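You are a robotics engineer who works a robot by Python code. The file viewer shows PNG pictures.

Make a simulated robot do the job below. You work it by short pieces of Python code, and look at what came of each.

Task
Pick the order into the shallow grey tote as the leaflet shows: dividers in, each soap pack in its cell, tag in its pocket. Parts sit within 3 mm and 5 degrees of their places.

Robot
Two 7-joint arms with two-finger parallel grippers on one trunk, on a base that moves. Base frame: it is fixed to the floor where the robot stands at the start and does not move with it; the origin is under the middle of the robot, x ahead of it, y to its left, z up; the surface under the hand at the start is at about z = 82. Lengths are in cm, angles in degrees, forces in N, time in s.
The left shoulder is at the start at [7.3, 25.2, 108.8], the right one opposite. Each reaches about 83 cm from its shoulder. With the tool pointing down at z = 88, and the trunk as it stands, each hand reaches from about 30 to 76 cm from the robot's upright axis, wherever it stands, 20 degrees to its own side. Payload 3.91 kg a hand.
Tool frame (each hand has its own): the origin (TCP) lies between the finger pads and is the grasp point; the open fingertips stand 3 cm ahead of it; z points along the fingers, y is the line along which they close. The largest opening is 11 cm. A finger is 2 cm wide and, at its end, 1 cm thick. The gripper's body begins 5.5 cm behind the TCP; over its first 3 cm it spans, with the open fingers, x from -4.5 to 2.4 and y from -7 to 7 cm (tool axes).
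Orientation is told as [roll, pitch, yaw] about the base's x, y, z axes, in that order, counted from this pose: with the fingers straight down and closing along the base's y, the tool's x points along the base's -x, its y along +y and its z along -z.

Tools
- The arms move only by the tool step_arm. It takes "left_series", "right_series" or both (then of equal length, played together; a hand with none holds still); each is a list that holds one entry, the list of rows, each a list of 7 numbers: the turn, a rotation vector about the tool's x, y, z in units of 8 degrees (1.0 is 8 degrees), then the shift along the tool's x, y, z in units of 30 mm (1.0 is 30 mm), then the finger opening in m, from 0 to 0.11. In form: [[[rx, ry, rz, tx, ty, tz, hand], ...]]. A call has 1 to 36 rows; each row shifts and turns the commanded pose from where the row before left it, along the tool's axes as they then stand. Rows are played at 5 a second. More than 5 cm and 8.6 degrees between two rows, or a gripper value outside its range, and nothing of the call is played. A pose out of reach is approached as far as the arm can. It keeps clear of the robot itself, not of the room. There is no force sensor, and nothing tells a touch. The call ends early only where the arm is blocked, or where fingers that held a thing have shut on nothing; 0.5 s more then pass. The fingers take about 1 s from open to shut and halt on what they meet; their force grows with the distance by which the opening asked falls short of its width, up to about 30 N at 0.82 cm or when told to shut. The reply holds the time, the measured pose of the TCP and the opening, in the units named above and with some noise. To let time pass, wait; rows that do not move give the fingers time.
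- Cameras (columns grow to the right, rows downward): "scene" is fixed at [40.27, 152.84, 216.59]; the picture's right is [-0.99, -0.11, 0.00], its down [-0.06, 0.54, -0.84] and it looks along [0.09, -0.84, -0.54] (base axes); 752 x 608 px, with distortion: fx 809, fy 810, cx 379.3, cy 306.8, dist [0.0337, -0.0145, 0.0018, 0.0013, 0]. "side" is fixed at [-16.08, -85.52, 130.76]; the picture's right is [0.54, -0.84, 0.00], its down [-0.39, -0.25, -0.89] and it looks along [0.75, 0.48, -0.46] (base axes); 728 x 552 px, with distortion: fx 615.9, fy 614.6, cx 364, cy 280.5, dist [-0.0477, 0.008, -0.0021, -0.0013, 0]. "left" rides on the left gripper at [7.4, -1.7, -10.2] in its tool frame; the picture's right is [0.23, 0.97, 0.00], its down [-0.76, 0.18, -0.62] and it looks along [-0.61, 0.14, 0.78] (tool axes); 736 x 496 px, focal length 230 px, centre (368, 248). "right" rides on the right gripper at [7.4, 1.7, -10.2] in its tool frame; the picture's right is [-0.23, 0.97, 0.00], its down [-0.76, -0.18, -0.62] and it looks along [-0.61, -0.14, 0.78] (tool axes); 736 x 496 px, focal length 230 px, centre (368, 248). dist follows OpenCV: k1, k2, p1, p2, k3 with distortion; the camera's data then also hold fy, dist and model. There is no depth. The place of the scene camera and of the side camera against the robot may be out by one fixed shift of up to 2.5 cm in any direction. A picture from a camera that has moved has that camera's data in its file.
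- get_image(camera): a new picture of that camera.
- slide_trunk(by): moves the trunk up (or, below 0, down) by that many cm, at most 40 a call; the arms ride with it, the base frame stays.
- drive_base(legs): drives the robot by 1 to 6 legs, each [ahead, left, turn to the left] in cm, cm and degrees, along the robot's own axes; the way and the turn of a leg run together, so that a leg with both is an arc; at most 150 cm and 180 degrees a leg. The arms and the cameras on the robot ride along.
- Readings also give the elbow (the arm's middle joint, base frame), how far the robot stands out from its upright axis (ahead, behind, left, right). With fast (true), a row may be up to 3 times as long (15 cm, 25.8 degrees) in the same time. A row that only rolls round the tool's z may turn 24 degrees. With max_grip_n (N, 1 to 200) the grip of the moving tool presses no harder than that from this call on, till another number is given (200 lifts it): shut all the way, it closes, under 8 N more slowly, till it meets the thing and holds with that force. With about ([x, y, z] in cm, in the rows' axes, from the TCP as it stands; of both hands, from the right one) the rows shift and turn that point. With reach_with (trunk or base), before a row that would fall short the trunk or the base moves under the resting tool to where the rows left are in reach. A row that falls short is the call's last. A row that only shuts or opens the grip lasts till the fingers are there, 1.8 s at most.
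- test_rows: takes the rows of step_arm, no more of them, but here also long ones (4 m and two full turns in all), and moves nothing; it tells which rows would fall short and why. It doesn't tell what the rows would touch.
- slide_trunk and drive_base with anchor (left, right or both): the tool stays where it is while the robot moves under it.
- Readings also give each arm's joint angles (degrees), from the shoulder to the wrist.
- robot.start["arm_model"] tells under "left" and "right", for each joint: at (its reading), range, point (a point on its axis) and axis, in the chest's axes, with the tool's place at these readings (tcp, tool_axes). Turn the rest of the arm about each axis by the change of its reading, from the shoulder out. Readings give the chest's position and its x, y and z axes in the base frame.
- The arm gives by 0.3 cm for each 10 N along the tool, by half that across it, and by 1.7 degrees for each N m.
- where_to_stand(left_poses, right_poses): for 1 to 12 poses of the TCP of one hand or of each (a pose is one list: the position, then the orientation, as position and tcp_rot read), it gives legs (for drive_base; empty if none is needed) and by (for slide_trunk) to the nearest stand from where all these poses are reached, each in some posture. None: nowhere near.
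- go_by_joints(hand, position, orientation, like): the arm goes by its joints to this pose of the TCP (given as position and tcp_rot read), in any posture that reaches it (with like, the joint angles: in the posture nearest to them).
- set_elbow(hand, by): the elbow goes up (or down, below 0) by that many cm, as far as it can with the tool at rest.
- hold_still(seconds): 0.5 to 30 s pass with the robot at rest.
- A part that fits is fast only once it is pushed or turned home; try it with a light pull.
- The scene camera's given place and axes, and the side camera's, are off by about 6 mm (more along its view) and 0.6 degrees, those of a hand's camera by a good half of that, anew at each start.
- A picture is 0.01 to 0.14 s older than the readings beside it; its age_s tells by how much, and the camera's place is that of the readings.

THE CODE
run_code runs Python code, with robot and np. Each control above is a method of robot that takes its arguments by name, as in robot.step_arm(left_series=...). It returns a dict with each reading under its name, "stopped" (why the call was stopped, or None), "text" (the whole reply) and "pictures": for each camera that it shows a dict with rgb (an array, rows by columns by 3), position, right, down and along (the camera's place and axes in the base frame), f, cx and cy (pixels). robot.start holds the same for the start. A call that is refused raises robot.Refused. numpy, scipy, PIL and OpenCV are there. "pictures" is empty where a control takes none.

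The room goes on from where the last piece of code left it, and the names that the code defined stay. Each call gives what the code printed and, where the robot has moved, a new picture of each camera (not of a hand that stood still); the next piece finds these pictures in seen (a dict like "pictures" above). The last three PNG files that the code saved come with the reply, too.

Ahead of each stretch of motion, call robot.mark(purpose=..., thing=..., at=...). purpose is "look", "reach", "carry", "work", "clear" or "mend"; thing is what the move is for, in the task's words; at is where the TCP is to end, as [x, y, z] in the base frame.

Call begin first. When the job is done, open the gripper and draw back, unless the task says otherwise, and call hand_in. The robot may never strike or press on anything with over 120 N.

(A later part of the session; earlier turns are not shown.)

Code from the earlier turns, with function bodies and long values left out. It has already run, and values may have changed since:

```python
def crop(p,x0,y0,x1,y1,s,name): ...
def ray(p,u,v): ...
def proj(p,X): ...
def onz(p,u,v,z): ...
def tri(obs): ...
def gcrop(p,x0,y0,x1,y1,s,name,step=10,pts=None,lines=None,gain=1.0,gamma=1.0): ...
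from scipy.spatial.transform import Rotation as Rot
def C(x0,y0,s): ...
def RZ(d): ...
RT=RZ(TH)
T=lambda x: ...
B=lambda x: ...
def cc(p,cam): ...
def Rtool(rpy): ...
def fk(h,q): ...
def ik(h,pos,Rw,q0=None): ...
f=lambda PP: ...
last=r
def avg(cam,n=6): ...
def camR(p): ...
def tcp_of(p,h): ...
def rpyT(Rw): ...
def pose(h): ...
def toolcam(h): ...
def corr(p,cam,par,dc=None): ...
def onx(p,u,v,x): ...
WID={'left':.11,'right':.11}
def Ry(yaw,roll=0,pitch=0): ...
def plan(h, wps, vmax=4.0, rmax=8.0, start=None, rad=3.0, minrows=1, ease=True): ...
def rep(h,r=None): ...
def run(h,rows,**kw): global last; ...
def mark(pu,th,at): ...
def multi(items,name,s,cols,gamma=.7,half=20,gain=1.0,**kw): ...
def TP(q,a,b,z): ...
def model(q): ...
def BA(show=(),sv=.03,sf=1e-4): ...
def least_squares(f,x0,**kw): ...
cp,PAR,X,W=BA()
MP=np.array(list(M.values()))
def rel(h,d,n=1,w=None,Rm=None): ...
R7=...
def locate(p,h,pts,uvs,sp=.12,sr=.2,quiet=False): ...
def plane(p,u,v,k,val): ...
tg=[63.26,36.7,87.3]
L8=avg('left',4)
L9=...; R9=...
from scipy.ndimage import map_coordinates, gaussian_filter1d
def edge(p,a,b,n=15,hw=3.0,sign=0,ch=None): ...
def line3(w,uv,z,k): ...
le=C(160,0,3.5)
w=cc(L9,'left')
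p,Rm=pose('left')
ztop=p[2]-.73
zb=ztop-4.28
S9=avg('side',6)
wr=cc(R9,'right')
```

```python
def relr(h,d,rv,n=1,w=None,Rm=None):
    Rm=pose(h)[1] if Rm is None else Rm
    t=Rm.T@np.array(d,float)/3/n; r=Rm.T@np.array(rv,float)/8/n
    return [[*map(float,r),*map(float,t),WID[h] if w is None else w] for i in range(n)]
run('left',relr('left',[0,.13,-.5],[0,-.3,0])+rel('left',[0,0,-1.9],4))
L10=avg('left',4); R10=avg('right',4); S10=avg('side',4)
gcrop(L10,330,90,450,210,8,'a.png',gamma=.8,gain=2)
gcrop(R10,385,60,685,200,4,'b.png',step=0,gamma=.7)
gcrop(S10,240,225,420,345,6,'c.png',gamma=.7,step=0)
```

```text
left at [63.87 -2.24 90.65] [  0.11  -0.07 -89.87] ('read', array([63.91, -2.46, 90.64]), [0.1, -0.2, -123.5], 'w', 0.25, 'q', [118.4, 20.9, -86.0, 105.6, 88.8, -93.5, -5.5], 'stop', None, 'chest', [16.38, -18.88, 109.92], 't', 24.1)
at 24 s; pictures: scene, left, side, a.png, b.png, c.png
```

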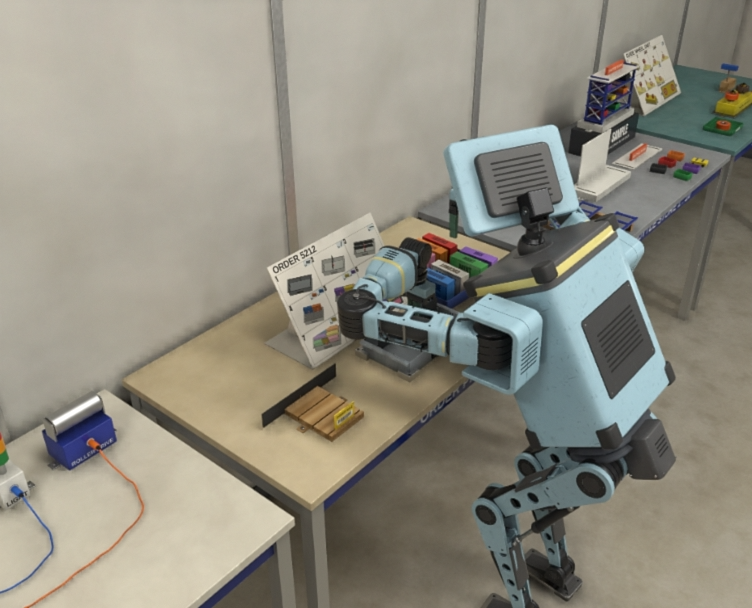

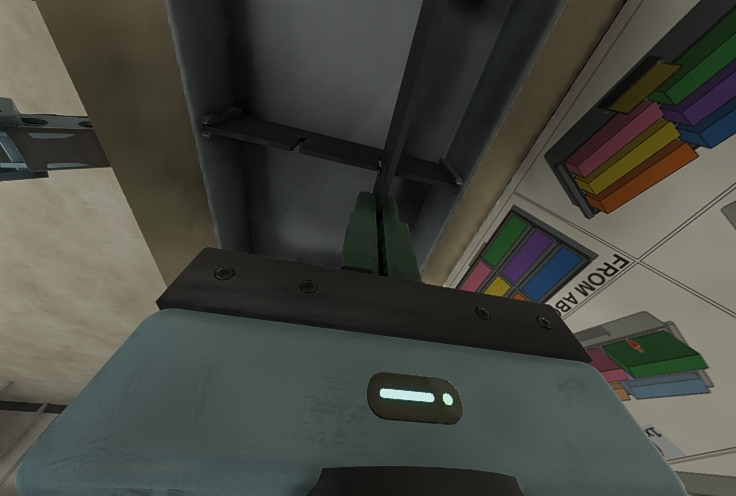

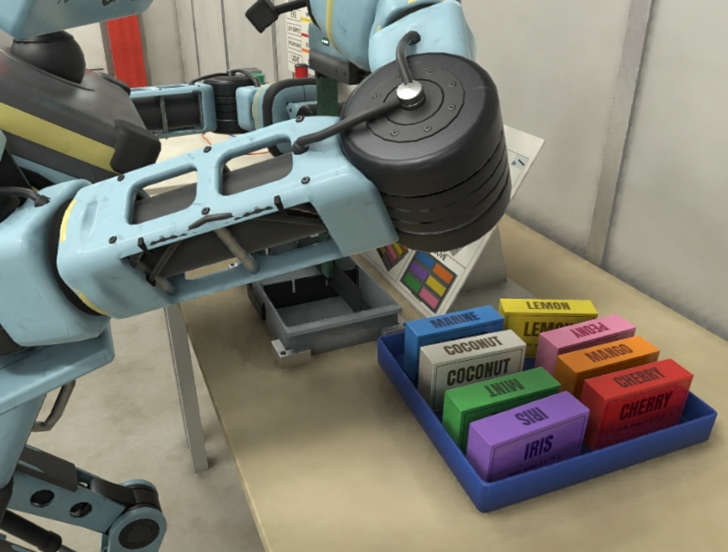

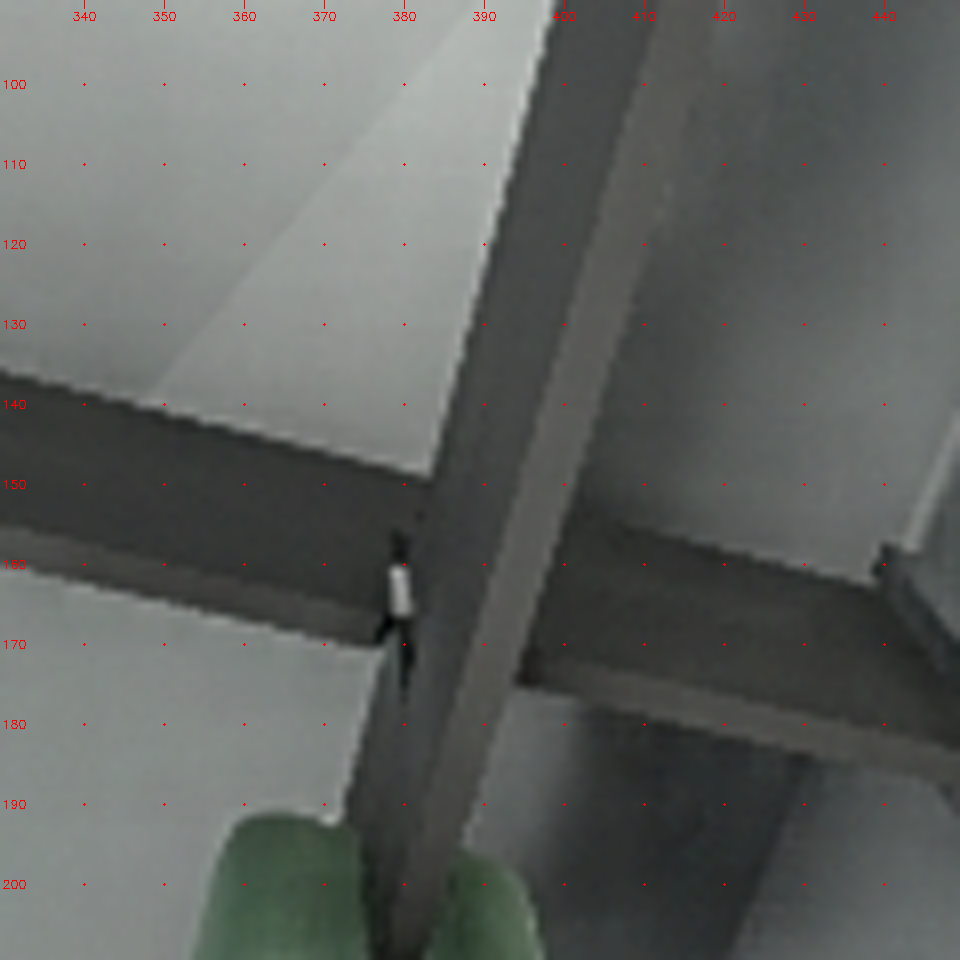

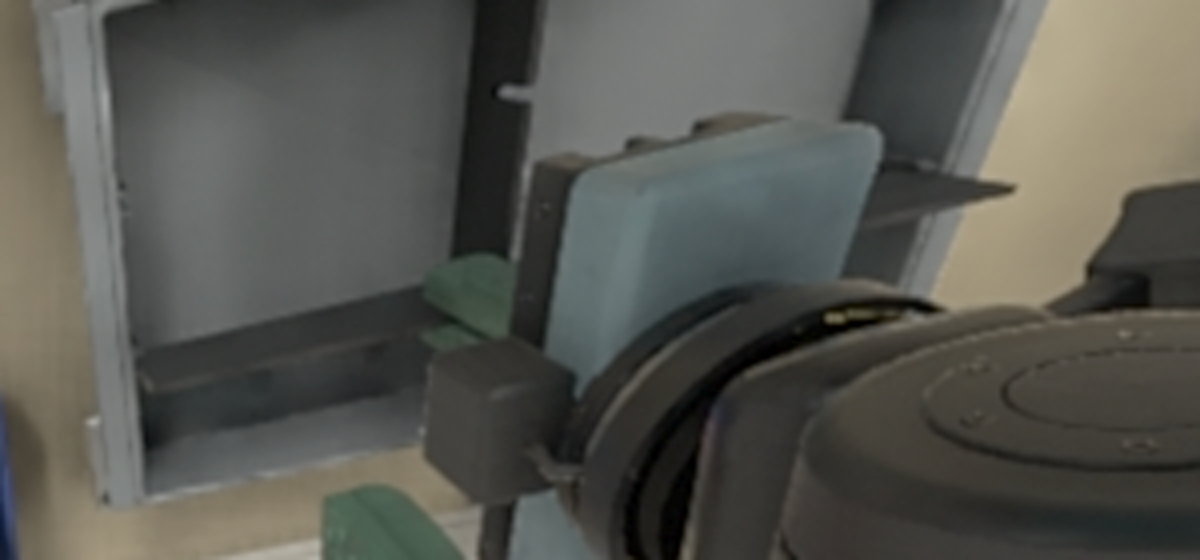

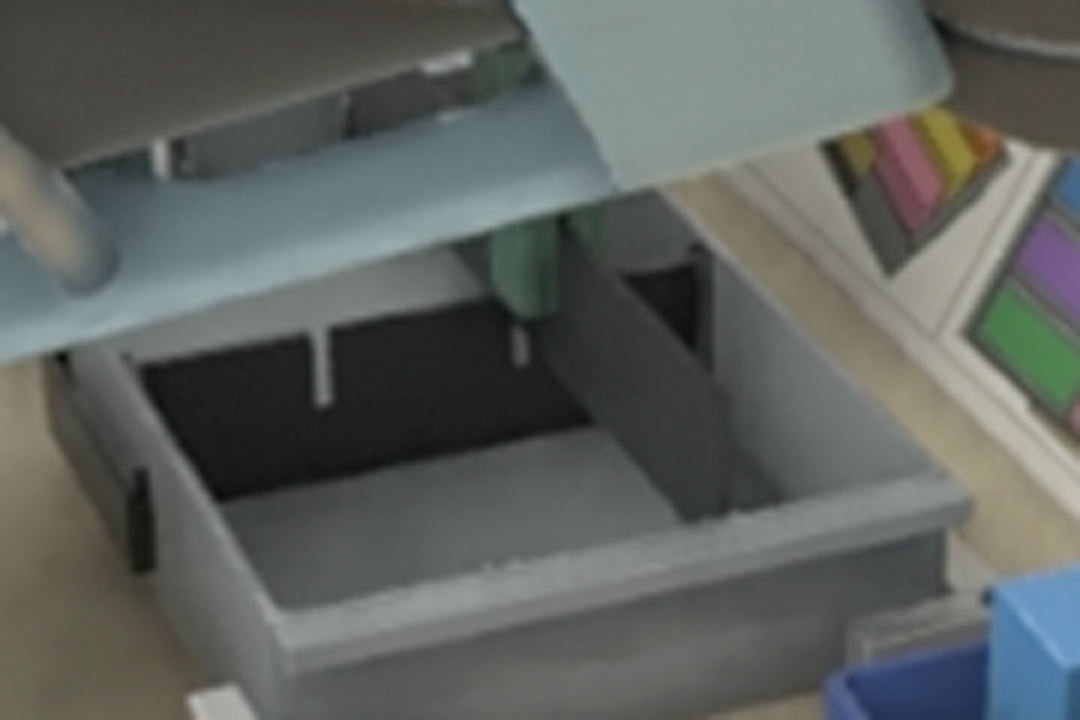

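```python
w=cc(L10,'left'); p,Rm=pose('left'); ztop=p[2]-.73; zb=ztop-4.28
for n,a,b,z,k,ch in [('near out',(165,5),(217,240),86.85,0,(1,0,-1)),('far out',(563,5),(425,265),86.85,0,(1,0,-1)),('long bot near',(420,5),(385,143),zb,0,None),('short top R',(305,154),(372,169.5),86.55,1,None),('short bot L',(270,122),(378,148),82.28,1,None)]:
    c,sd=line3(w,edge(L10,a,b,ch=ch),z,k); print(n,round(np.polyval(c,-.3 if k==0 else 63.9),3),round(np.degrees(c[0]),2),round(sd,3))
print(T(onz(w,378.8,166.3,zb)),T(onz(w,380.3,160.3,zb)),T(onz(w,376.4,170.2,86.55)))
```

```text
near out 52.869 -0.33 0.005
far out 69.604 -0.09 0.006
long bot near 63.774 -0.23 0.002
short top R -0.239 0.24 0.002
short bot L 0.06 0.22 0.003
[63.78 -0.21 85.64] [63.77  0.19 85.64] [63.58 -0.19 86.55]
at 24 s; pictures: none, as the robot has not moved
```

```python
mark('work','long divider',[63.87,-2.4,87.1])
run('left',rel('left',[-.03,-.06,-.7],1)+rel('left',[0,0,-2.3],4)+rel('left',[0,0,-.65],2))
L11=avg('left',4); R11=avg('right',4); S11=avg('side',4)
gcrop(L11,330,110,450,230,8,'a.png',gamma=.8,gain=2)
gcrop(R11,385,60,685,200,4,'b.png',step=0,gamma=.7)
gcrop(S11,240,225,420,345,6,'c.png',gamma=.7,step=0)
```

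```text
left at [63.74 -2.44 87.33] [  0.23   0.25 -89.96] ('read', array([63.87, -2.54, 87.26]), [0.1, 0.3, -123.6], 'w', 0.25, 'q', [115.2, 20.7, -88.2, 105.2, 84.9, -91.5, -5.6], 'stop', None, 'chest', [16.35, -18.86, 109.93], 't', 25.8)
at 26 s; pictures: scene, left, side, a.png, b.png, c.png
```

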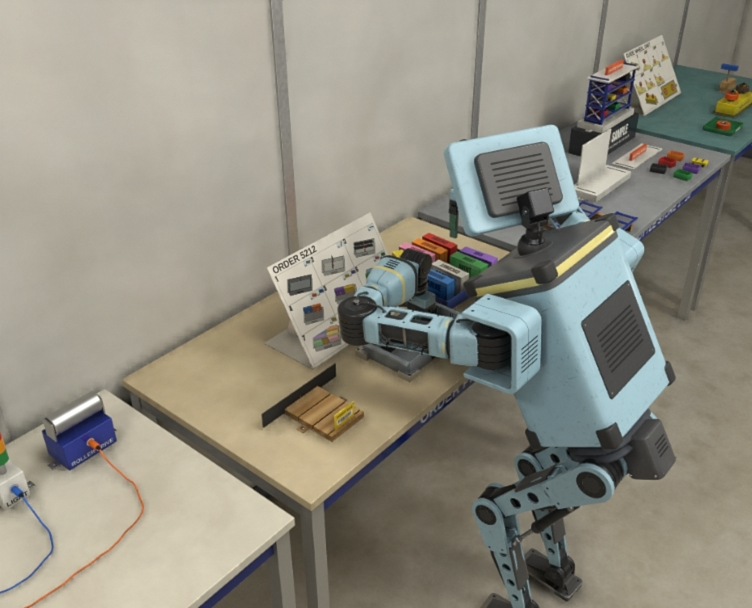

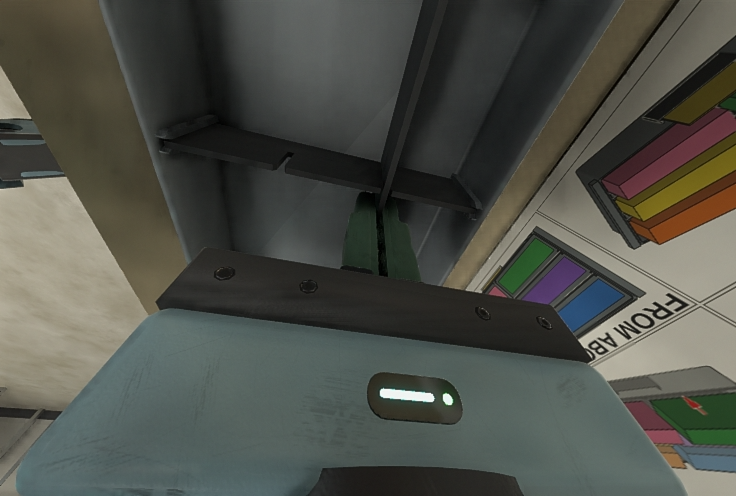

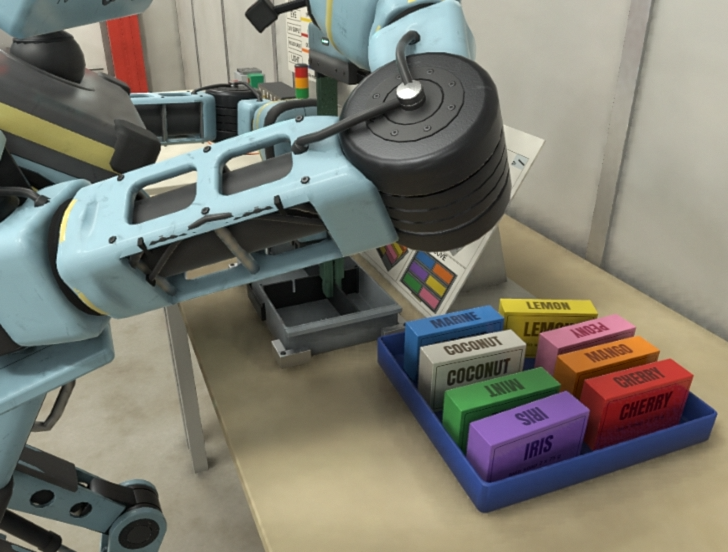

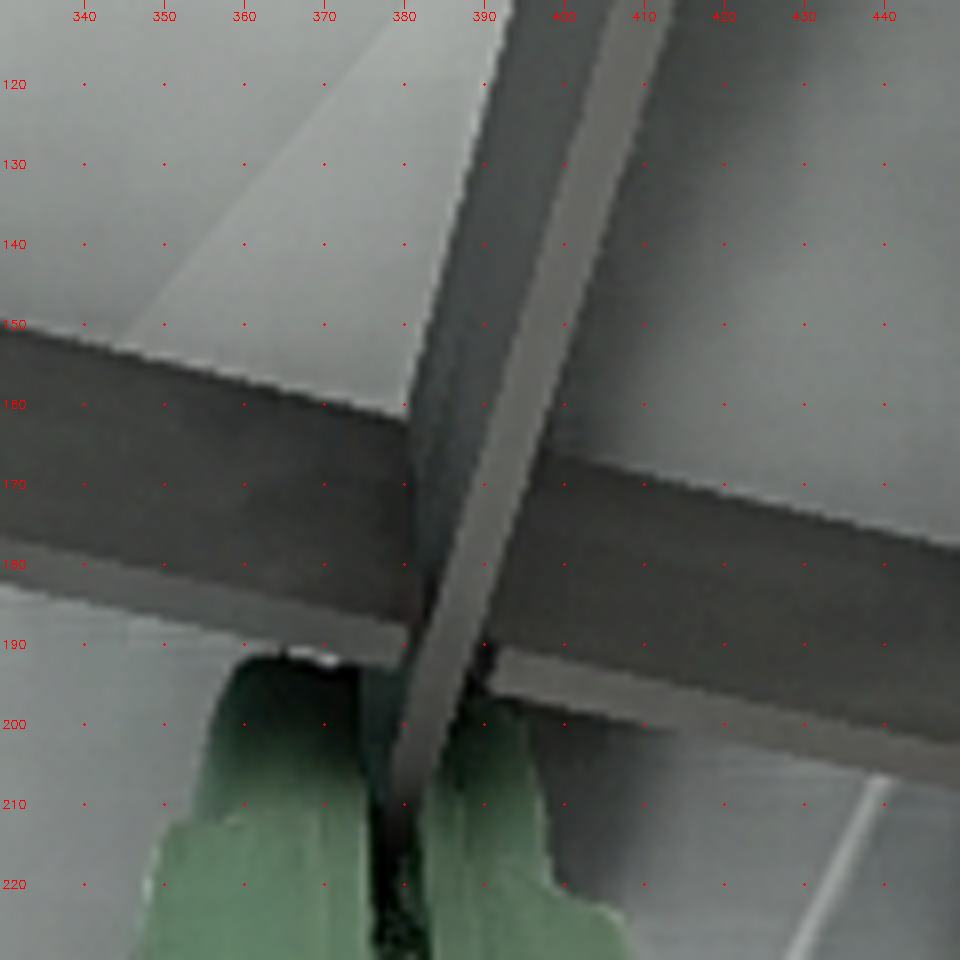

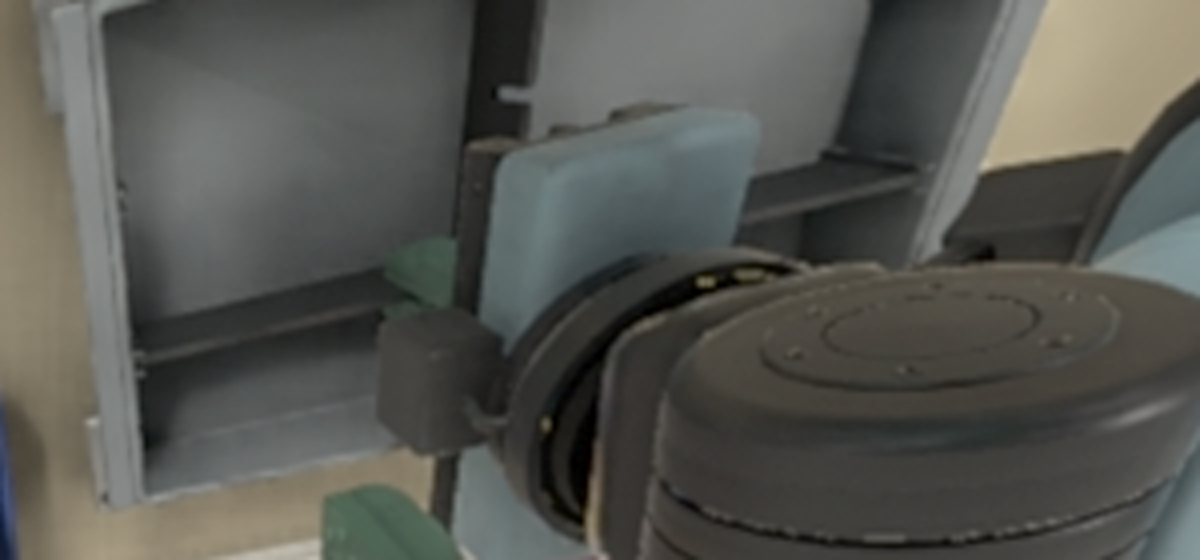

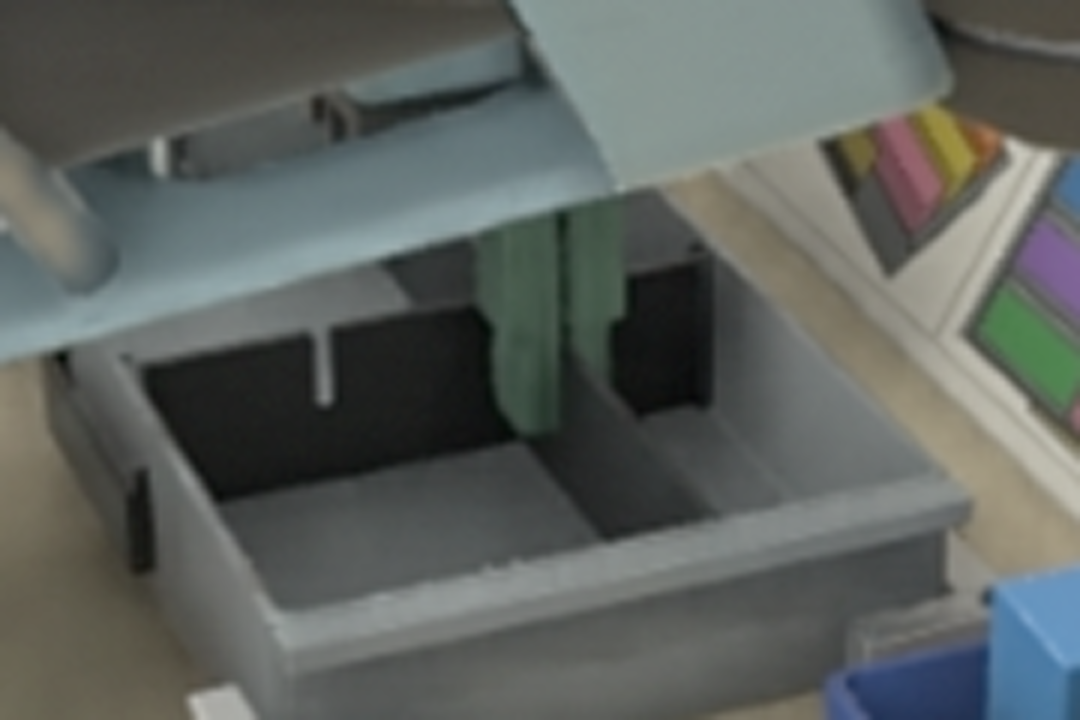

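```python
def est(h):
    p,Rm=pose(h); p2=T(last[h+'_position']); R2=RT.T@Rtool(last[h+'_tcp_rot'])
    return (p+p2)/2,Rot.from_matrix([Rm,R2]).mean().as_matrix()
p,_=est('left')
mark('clear','long divider',[p[0],p[1],93])
run('left',rel('left',[0,0,.2],1,.02)+rel('left',[0,0,0],1,.02))
tg=[68.3,36.6,91.2]
mark('reach','second long divider',[68.3,36.7,87.3])
rows=plan('left',[([p[0],p[1],93.5],Ry(-90),.022),([68.3,36.4,93.5],Ry(-90),.025),(tg,Ry(-90),.025)],rad=2.5,start=est('left'))
t=robot.test_rows(left_series=[rows]); print(t['text'])
if 'every row' in t['text']:
    run('left',rows)
    L12=avg('left',4); R12=avg('right',6)
    gcrop(cc(L12,'left'),100,0,560,300,3,'a.png',step=0,gamma=.7,pts=np.array(list(X.values())+[(X['D1R']+X['D1L'])/2]),lines=[(X['D1R'],X['D1L'])])
    gcrop(cc(R12,'right'),385,0,685,200,4,'b.png',step=0,gamma=.7)
```

```text
left at [63.91 -2.52 87.21] [  0.19   0.33 -90.  ] ('read', array([63.96, -2.57, 87.11]), [0.3, 0.4, -123.5], 'w', 2.04, 'q', [115.2, 20.6, -88.3, 105.2, 84.8, -91.5, -5.6], 'stop', None, 'chest', [16.39, -18.9, 109.92], 't', 26.3)
every row is in reach
left at [68.1  36.73 91.21] [ -0.34  -0.41 -89.96] ('read', array([68.25, 36.56, 91.2 ]), [-0.3, -0.3, -123.6], 'w', 2.31, 'q', [115.9, 69.7, -81.5, 98.6, 89.5, -94.3, -61.2], 'stop', None, 'chest', [16.53, -18.85, 109.74], 't', 29.5)
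at 30 s; pictures: scene, left, side, a.png, b.png
```

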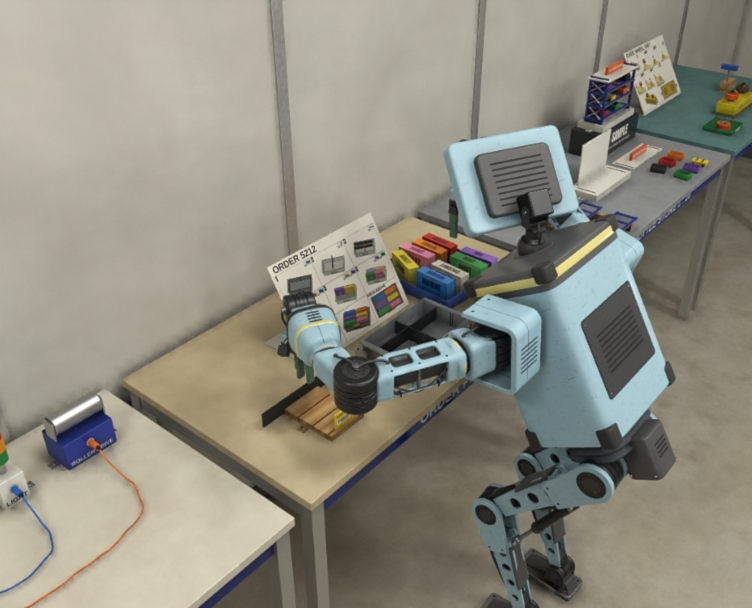

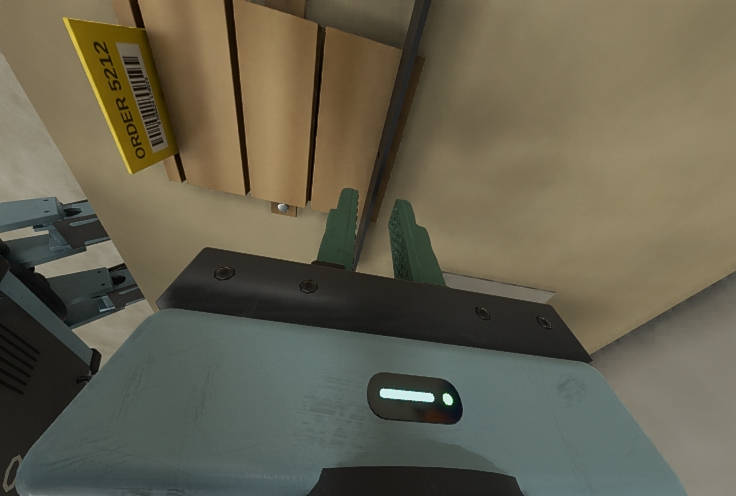

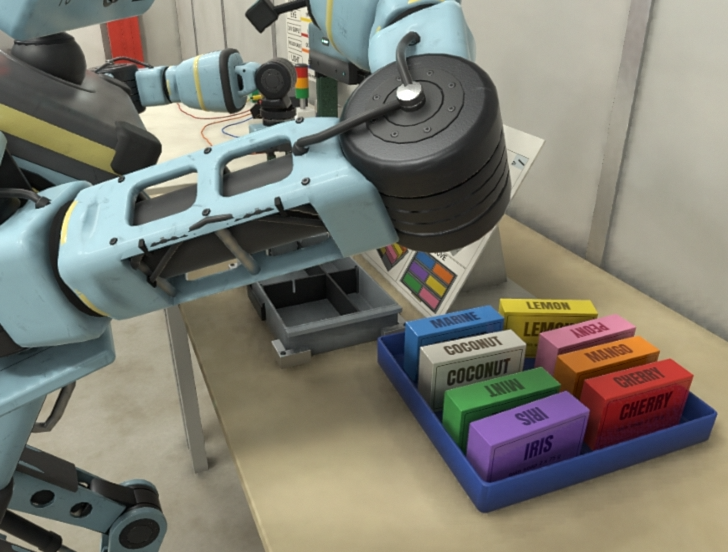

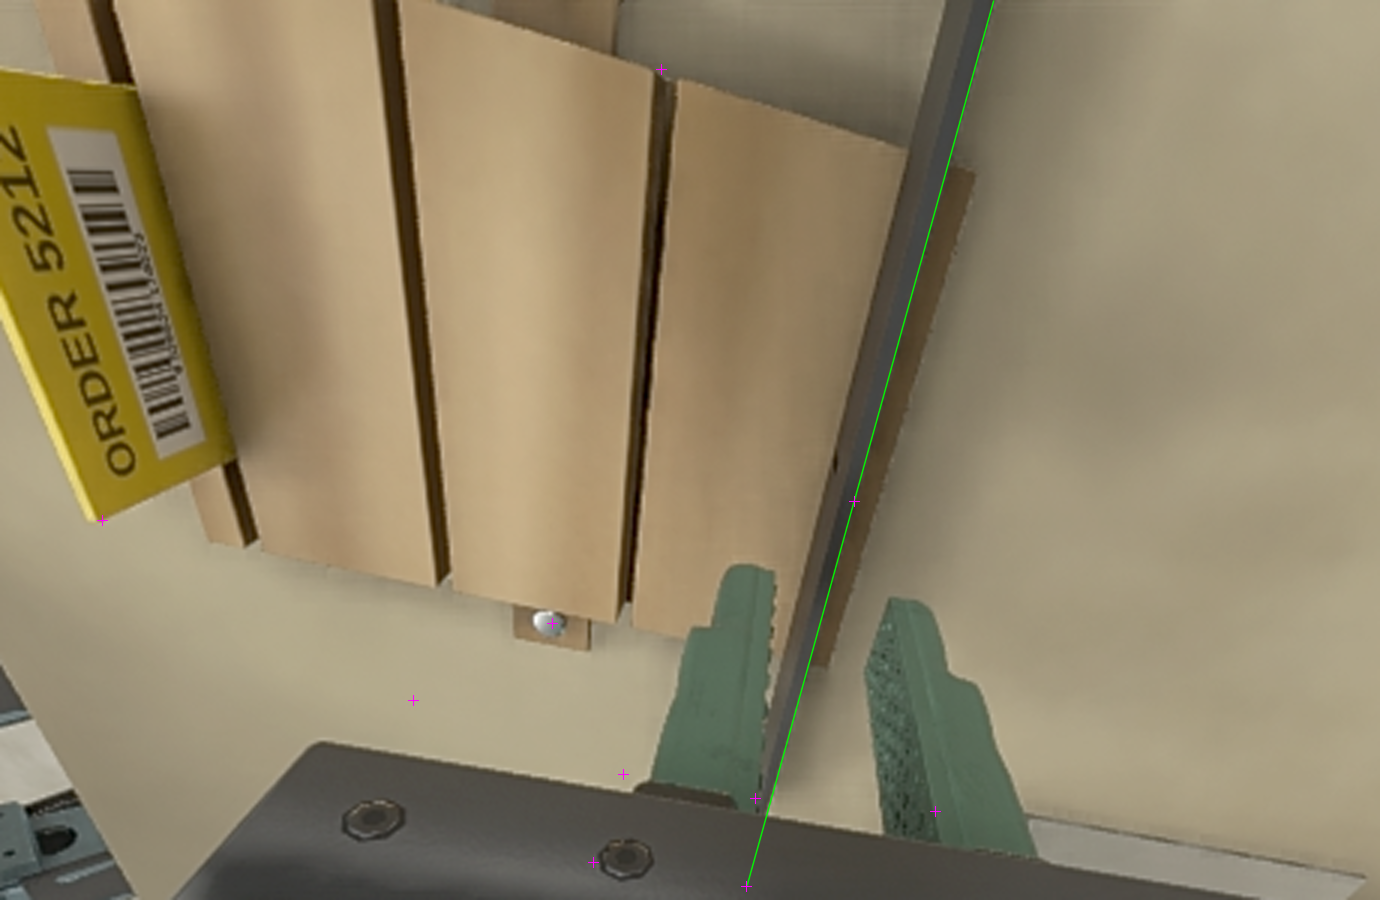

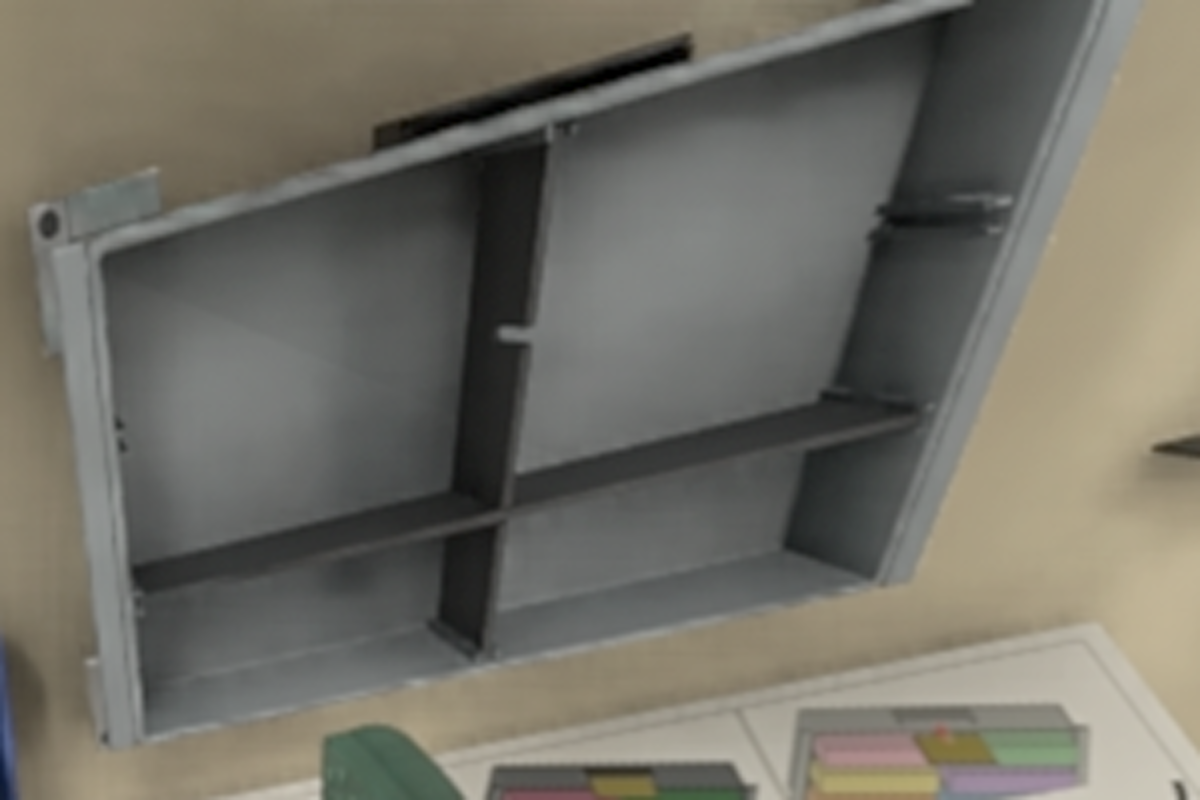

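```python
run('left',relr('left',[0.03,0,-3.0],[.2,.3,0],2,.02)+rel('left',[0,0,-.9],1,.018)+[[0,0,0,0,0,0,0.0]])
L13=avg('left',4); g13=est('left')
def chk(Lp,ac):
    w=cc(Lp,'left'); p,Rm=pose('left'); ztop=p[2]-.73; zb=ztop-4.28; o={}
    pr=lambda a,b,z:proj(w,B([a,b,z]))[0]
    for n,a,b,z,k,ch in [('near out',pr(52.85,3,86.85),pr(52.85,-8,86.85),86.85,0,(1,0,-1)),('far out',pr(69.55,6,86.85),pr(69.55,-7,86.85),86.85,0,(1,0,-1)),('long bot near',(420,5),(389,125),zb,0,None),('long top far',le(1005,10),le(880,400),ztop,0,None),
        ('short top R',pr(60.2,-.4,86.55),pr(63,-.4,86.55),86.55,1,None),('short bot L',pr(54.2,-.1,82.28),pr(58,-.1,82.28),82.28,1,None),('other bot near',pr(63.72,8,82.28),pr(63.72,1,82.28),82.28,0,None)]:
        c,sd=line3(w,edge(Lp,a,b,ch=ch,hw=4),z,k); o[n]=np.polyval(c,-.3 if k==0 else ac); print(n,round(o[n],3),round(np.degrees(c[0]),2),round(sd,3))
    return w,zb,ztop
if 0.12<last['left_width']<0.45:
    mark('carry','second long divider',[58.53,-2.4,87.3]); p=g13[0]
    rows=plan('left',[([p[0],p[1],95.5],Ry(-90),0),([58.53,-2.1,95],Ry(-89.9),0),([58.53,-2.25,93],Ry(-89.9),0)],rad=2.0,start=(p,Ry(-90)))
    t=robot.test_rows(left_series=[rows]); print(t['text'])
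    if 'every row' in t['text']:
        run('left',rows)
        L14=avg('left',6); R14=avg('right',6)
        w,zb,ztop=chk(L14,58.53)
        gcrop(L14,360,130,410,190,18,'a.png',gamma=.8,gain=2)
        gcrop(cc(R14,'right'),385,0,685,200,4,'b.png',step=10,gamma=.7)
        gcrop(L14,240,70,330,190,9,'c.png',gamma=.7,gain=1.5)
```

```text
left at [68.25 36.54 87.31] [ -0.56  -0.15 -90.04] ('read', array([68.42, 36.55, 87.16]), [-0.5, 0.0, -123.6], 'w', 0.23, 'q', [113.8, 69.6, -85.8, 98.6, 87.6, -88.7, -61.1], 'stop', None, 'chest', [16.39, -18.77, 109.83], 't', 31.0)
every row is in reach
left at [58.46 -2.22 93.11] [ -0.5   -0.06 -89.92] ('read', array([58.59, -2.33, 92.97]), [-0.5, -0.1, -123.6], 'w', 0.23, 'q', [120.8, 22.0, -84.5, 115.7, 93.1, -94.8, 3.8], 'stop', None, 'chest', [16.37, -18.76, 109.88], 't', 34.5)
near out 52.633 -1.23 0.034
far out 69.647 0.13 0.008
long bot near 58.328 -0.1 0.003
long top far 58.697 -0.28 0.006
short top R -0.388 -0.05 0.005
short bot L -0.084 0.26 0.004
other bot near 63.769 -0.06 0.004
at 34 s; pictures: scene, left, side, a.png, b.png, c.png
```

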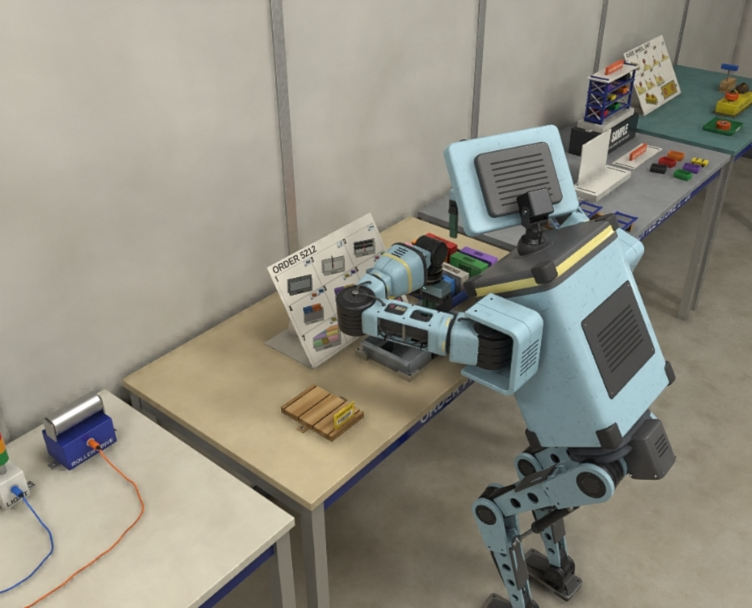

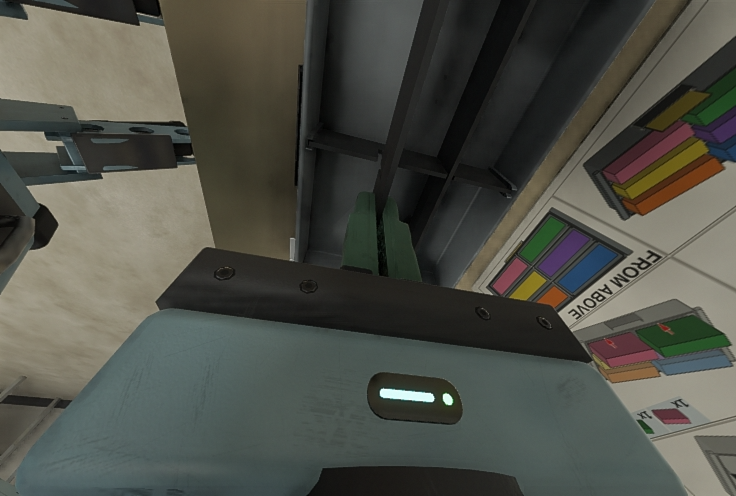

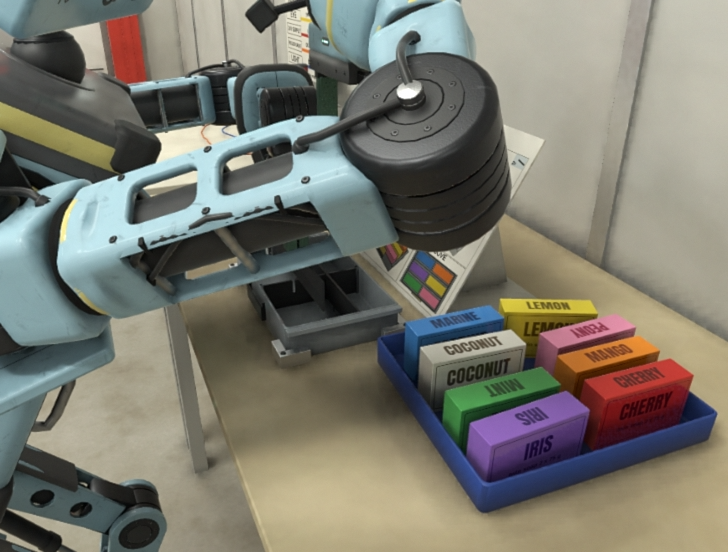

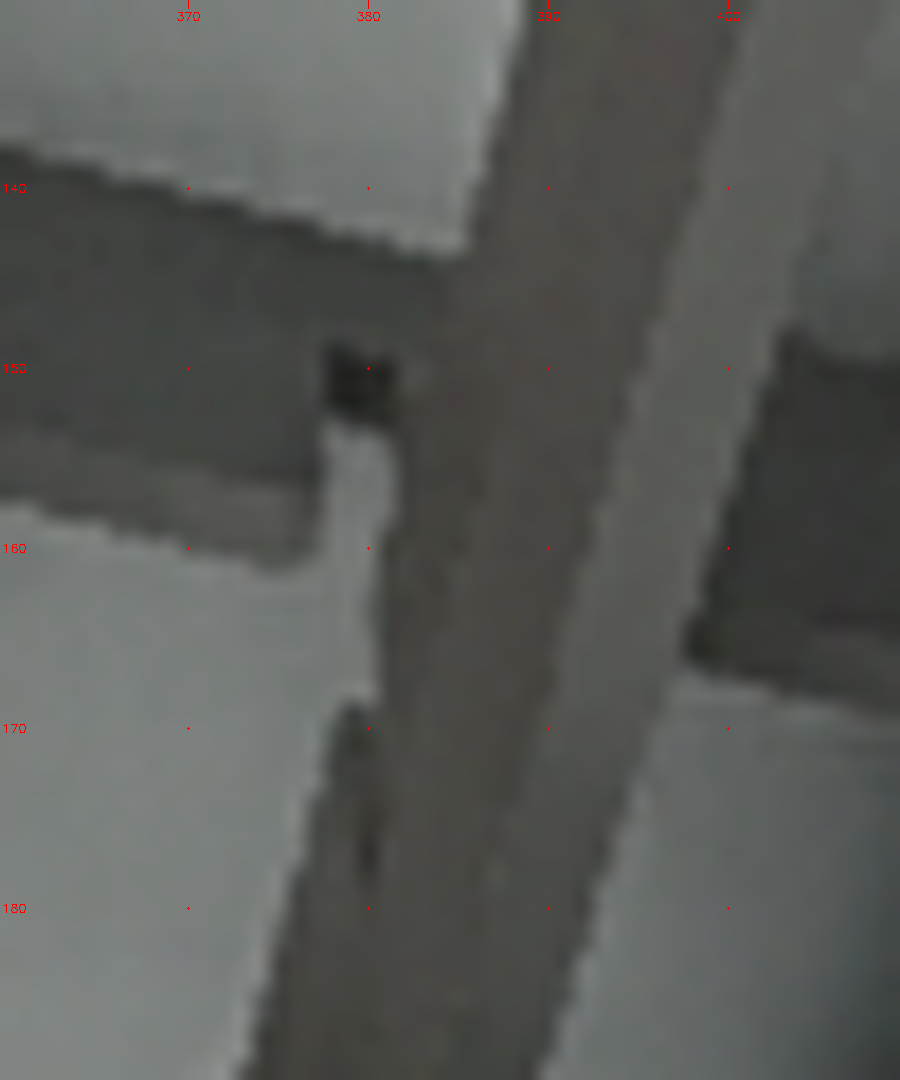

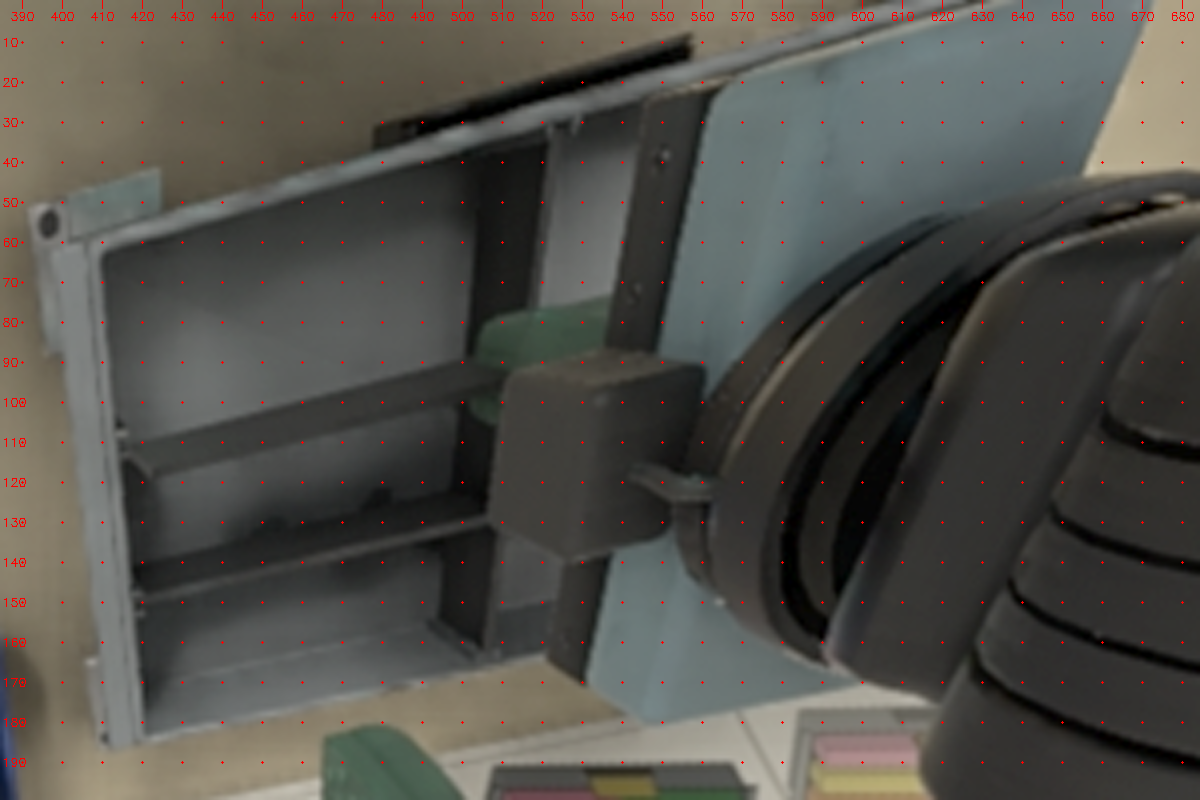

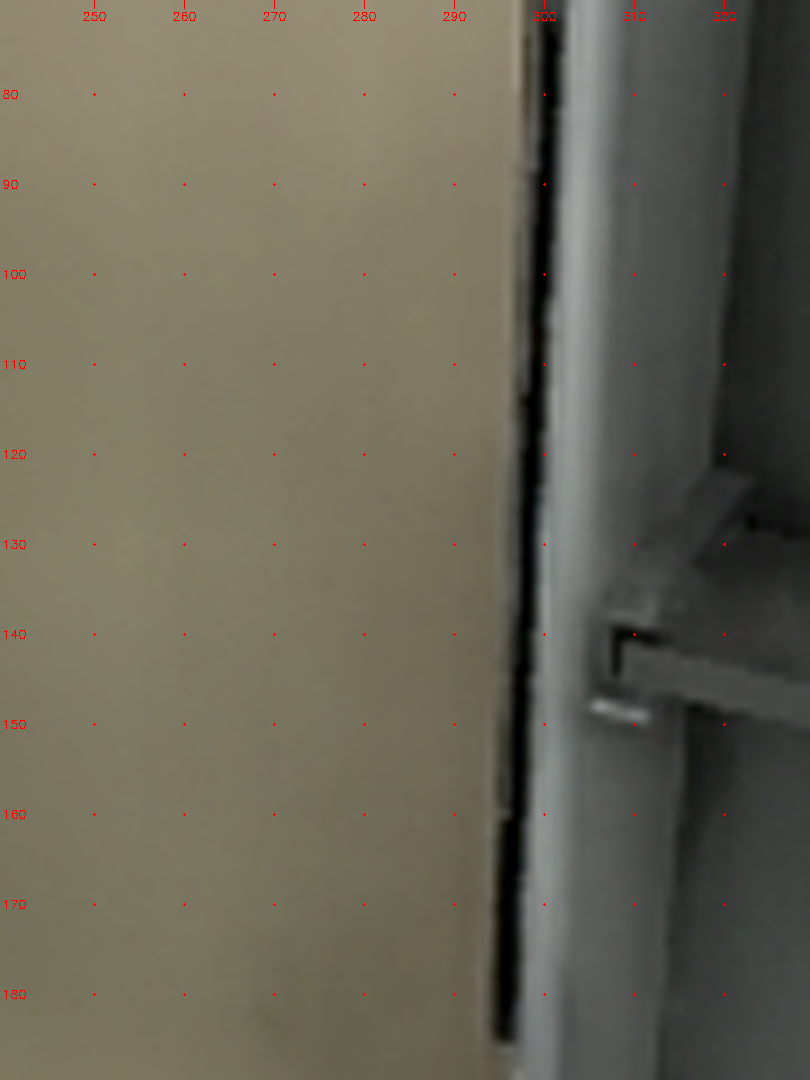

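```python
print(T(onz(w,378.5,168.5,zb)),'short slot',T(onz(w,379.6,151,84.4)),T(onz(w,377,161.3,86.55)))
for a,b in [((305.5,5),(303.5,58)),((297.3,190),(295.5,232))]:
    c,sd=line3(w,edge(L14,a,b,ch=(1,0,-1)),86.85,0); print(c,sd,np.degrees(c[0]))
c,sd=line3(w,np.vstack([edge(L14,a,b,ch=(1,0,-1)) for a,b in [((305.5,5),(303.5,58)),((297.3,190),(295.5,232))]]),86.85,0); print(c,sd,np.degrees(c[0]))
wr=cc(R14,'right'); print(T(onz(wr,414.8,112.8,zb)),T(onz(wr,415,108,86.82)))
```

```text
[58.34 -0.34 88.1 ] short slot [58.49 -0.2  84.4 ] [58.28 -0.37 86.55]
[ 0.   52.74] 0.004981037466828531 0.02344841787037427
[-0.01 52.73] 0.008113326523406692 -0.37907560367020643
[-0.   52.76] 0.006451241258069945 -0.1202873912974411
[ 58.54 -13.59  88.1 ] [ 58.21 -13.32  86.82]
at 34 s; pictures: none, as the robot has not moved
```

```python
run('left',rel('left',[-.02,-.08,-.5])+rel('left',[0,0,-1.9],4))
L15=avg('left',4); R15=avg('right',4); S15=avg('side',4)
w,zb,ztop=chk(L15,58.53); print(T(onz(w,378.5,168.5,zb)))
gcrop(L15,330,90,450,210,8,'a.png',gamma=.8,gain=2)
gcrop(R15,385,0,685,200,4,'b.png',step=0,gamma=.7)
gcrop(S15,240,225,420,345,6,'c.png',gamma=.7,step=0)
```

```text
left at [58.44 -2.27 90.81] [ -0.36  -0.12 -89.96] ('read', array([58.48, -2.4 , 90.82]), [-0.4, -0.1, -123.6], 'w', 0.23, 'q', [118.5, 22.2, -86.3, 116.2, 90.0, -93.4, 3.9], 'stop', None, 'chest', [16.37, -18.77, 109.88], 't', 36.0)
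near out 52.654 -1.12 0.047
far out 69.662 0.02 0.006
long bot near 58.321 -0.1 0.002
long top far 58.658 -0.07 0.003
short top R -0.402 0.22 0.003
short bot L -0.084 0.35 0.004
other bot near 63.792 -0.17 0.003
[58.33 -0.39 85.8 ]
at 36 s; pictures: scene, left, side, a.png, b.png, c.png
```

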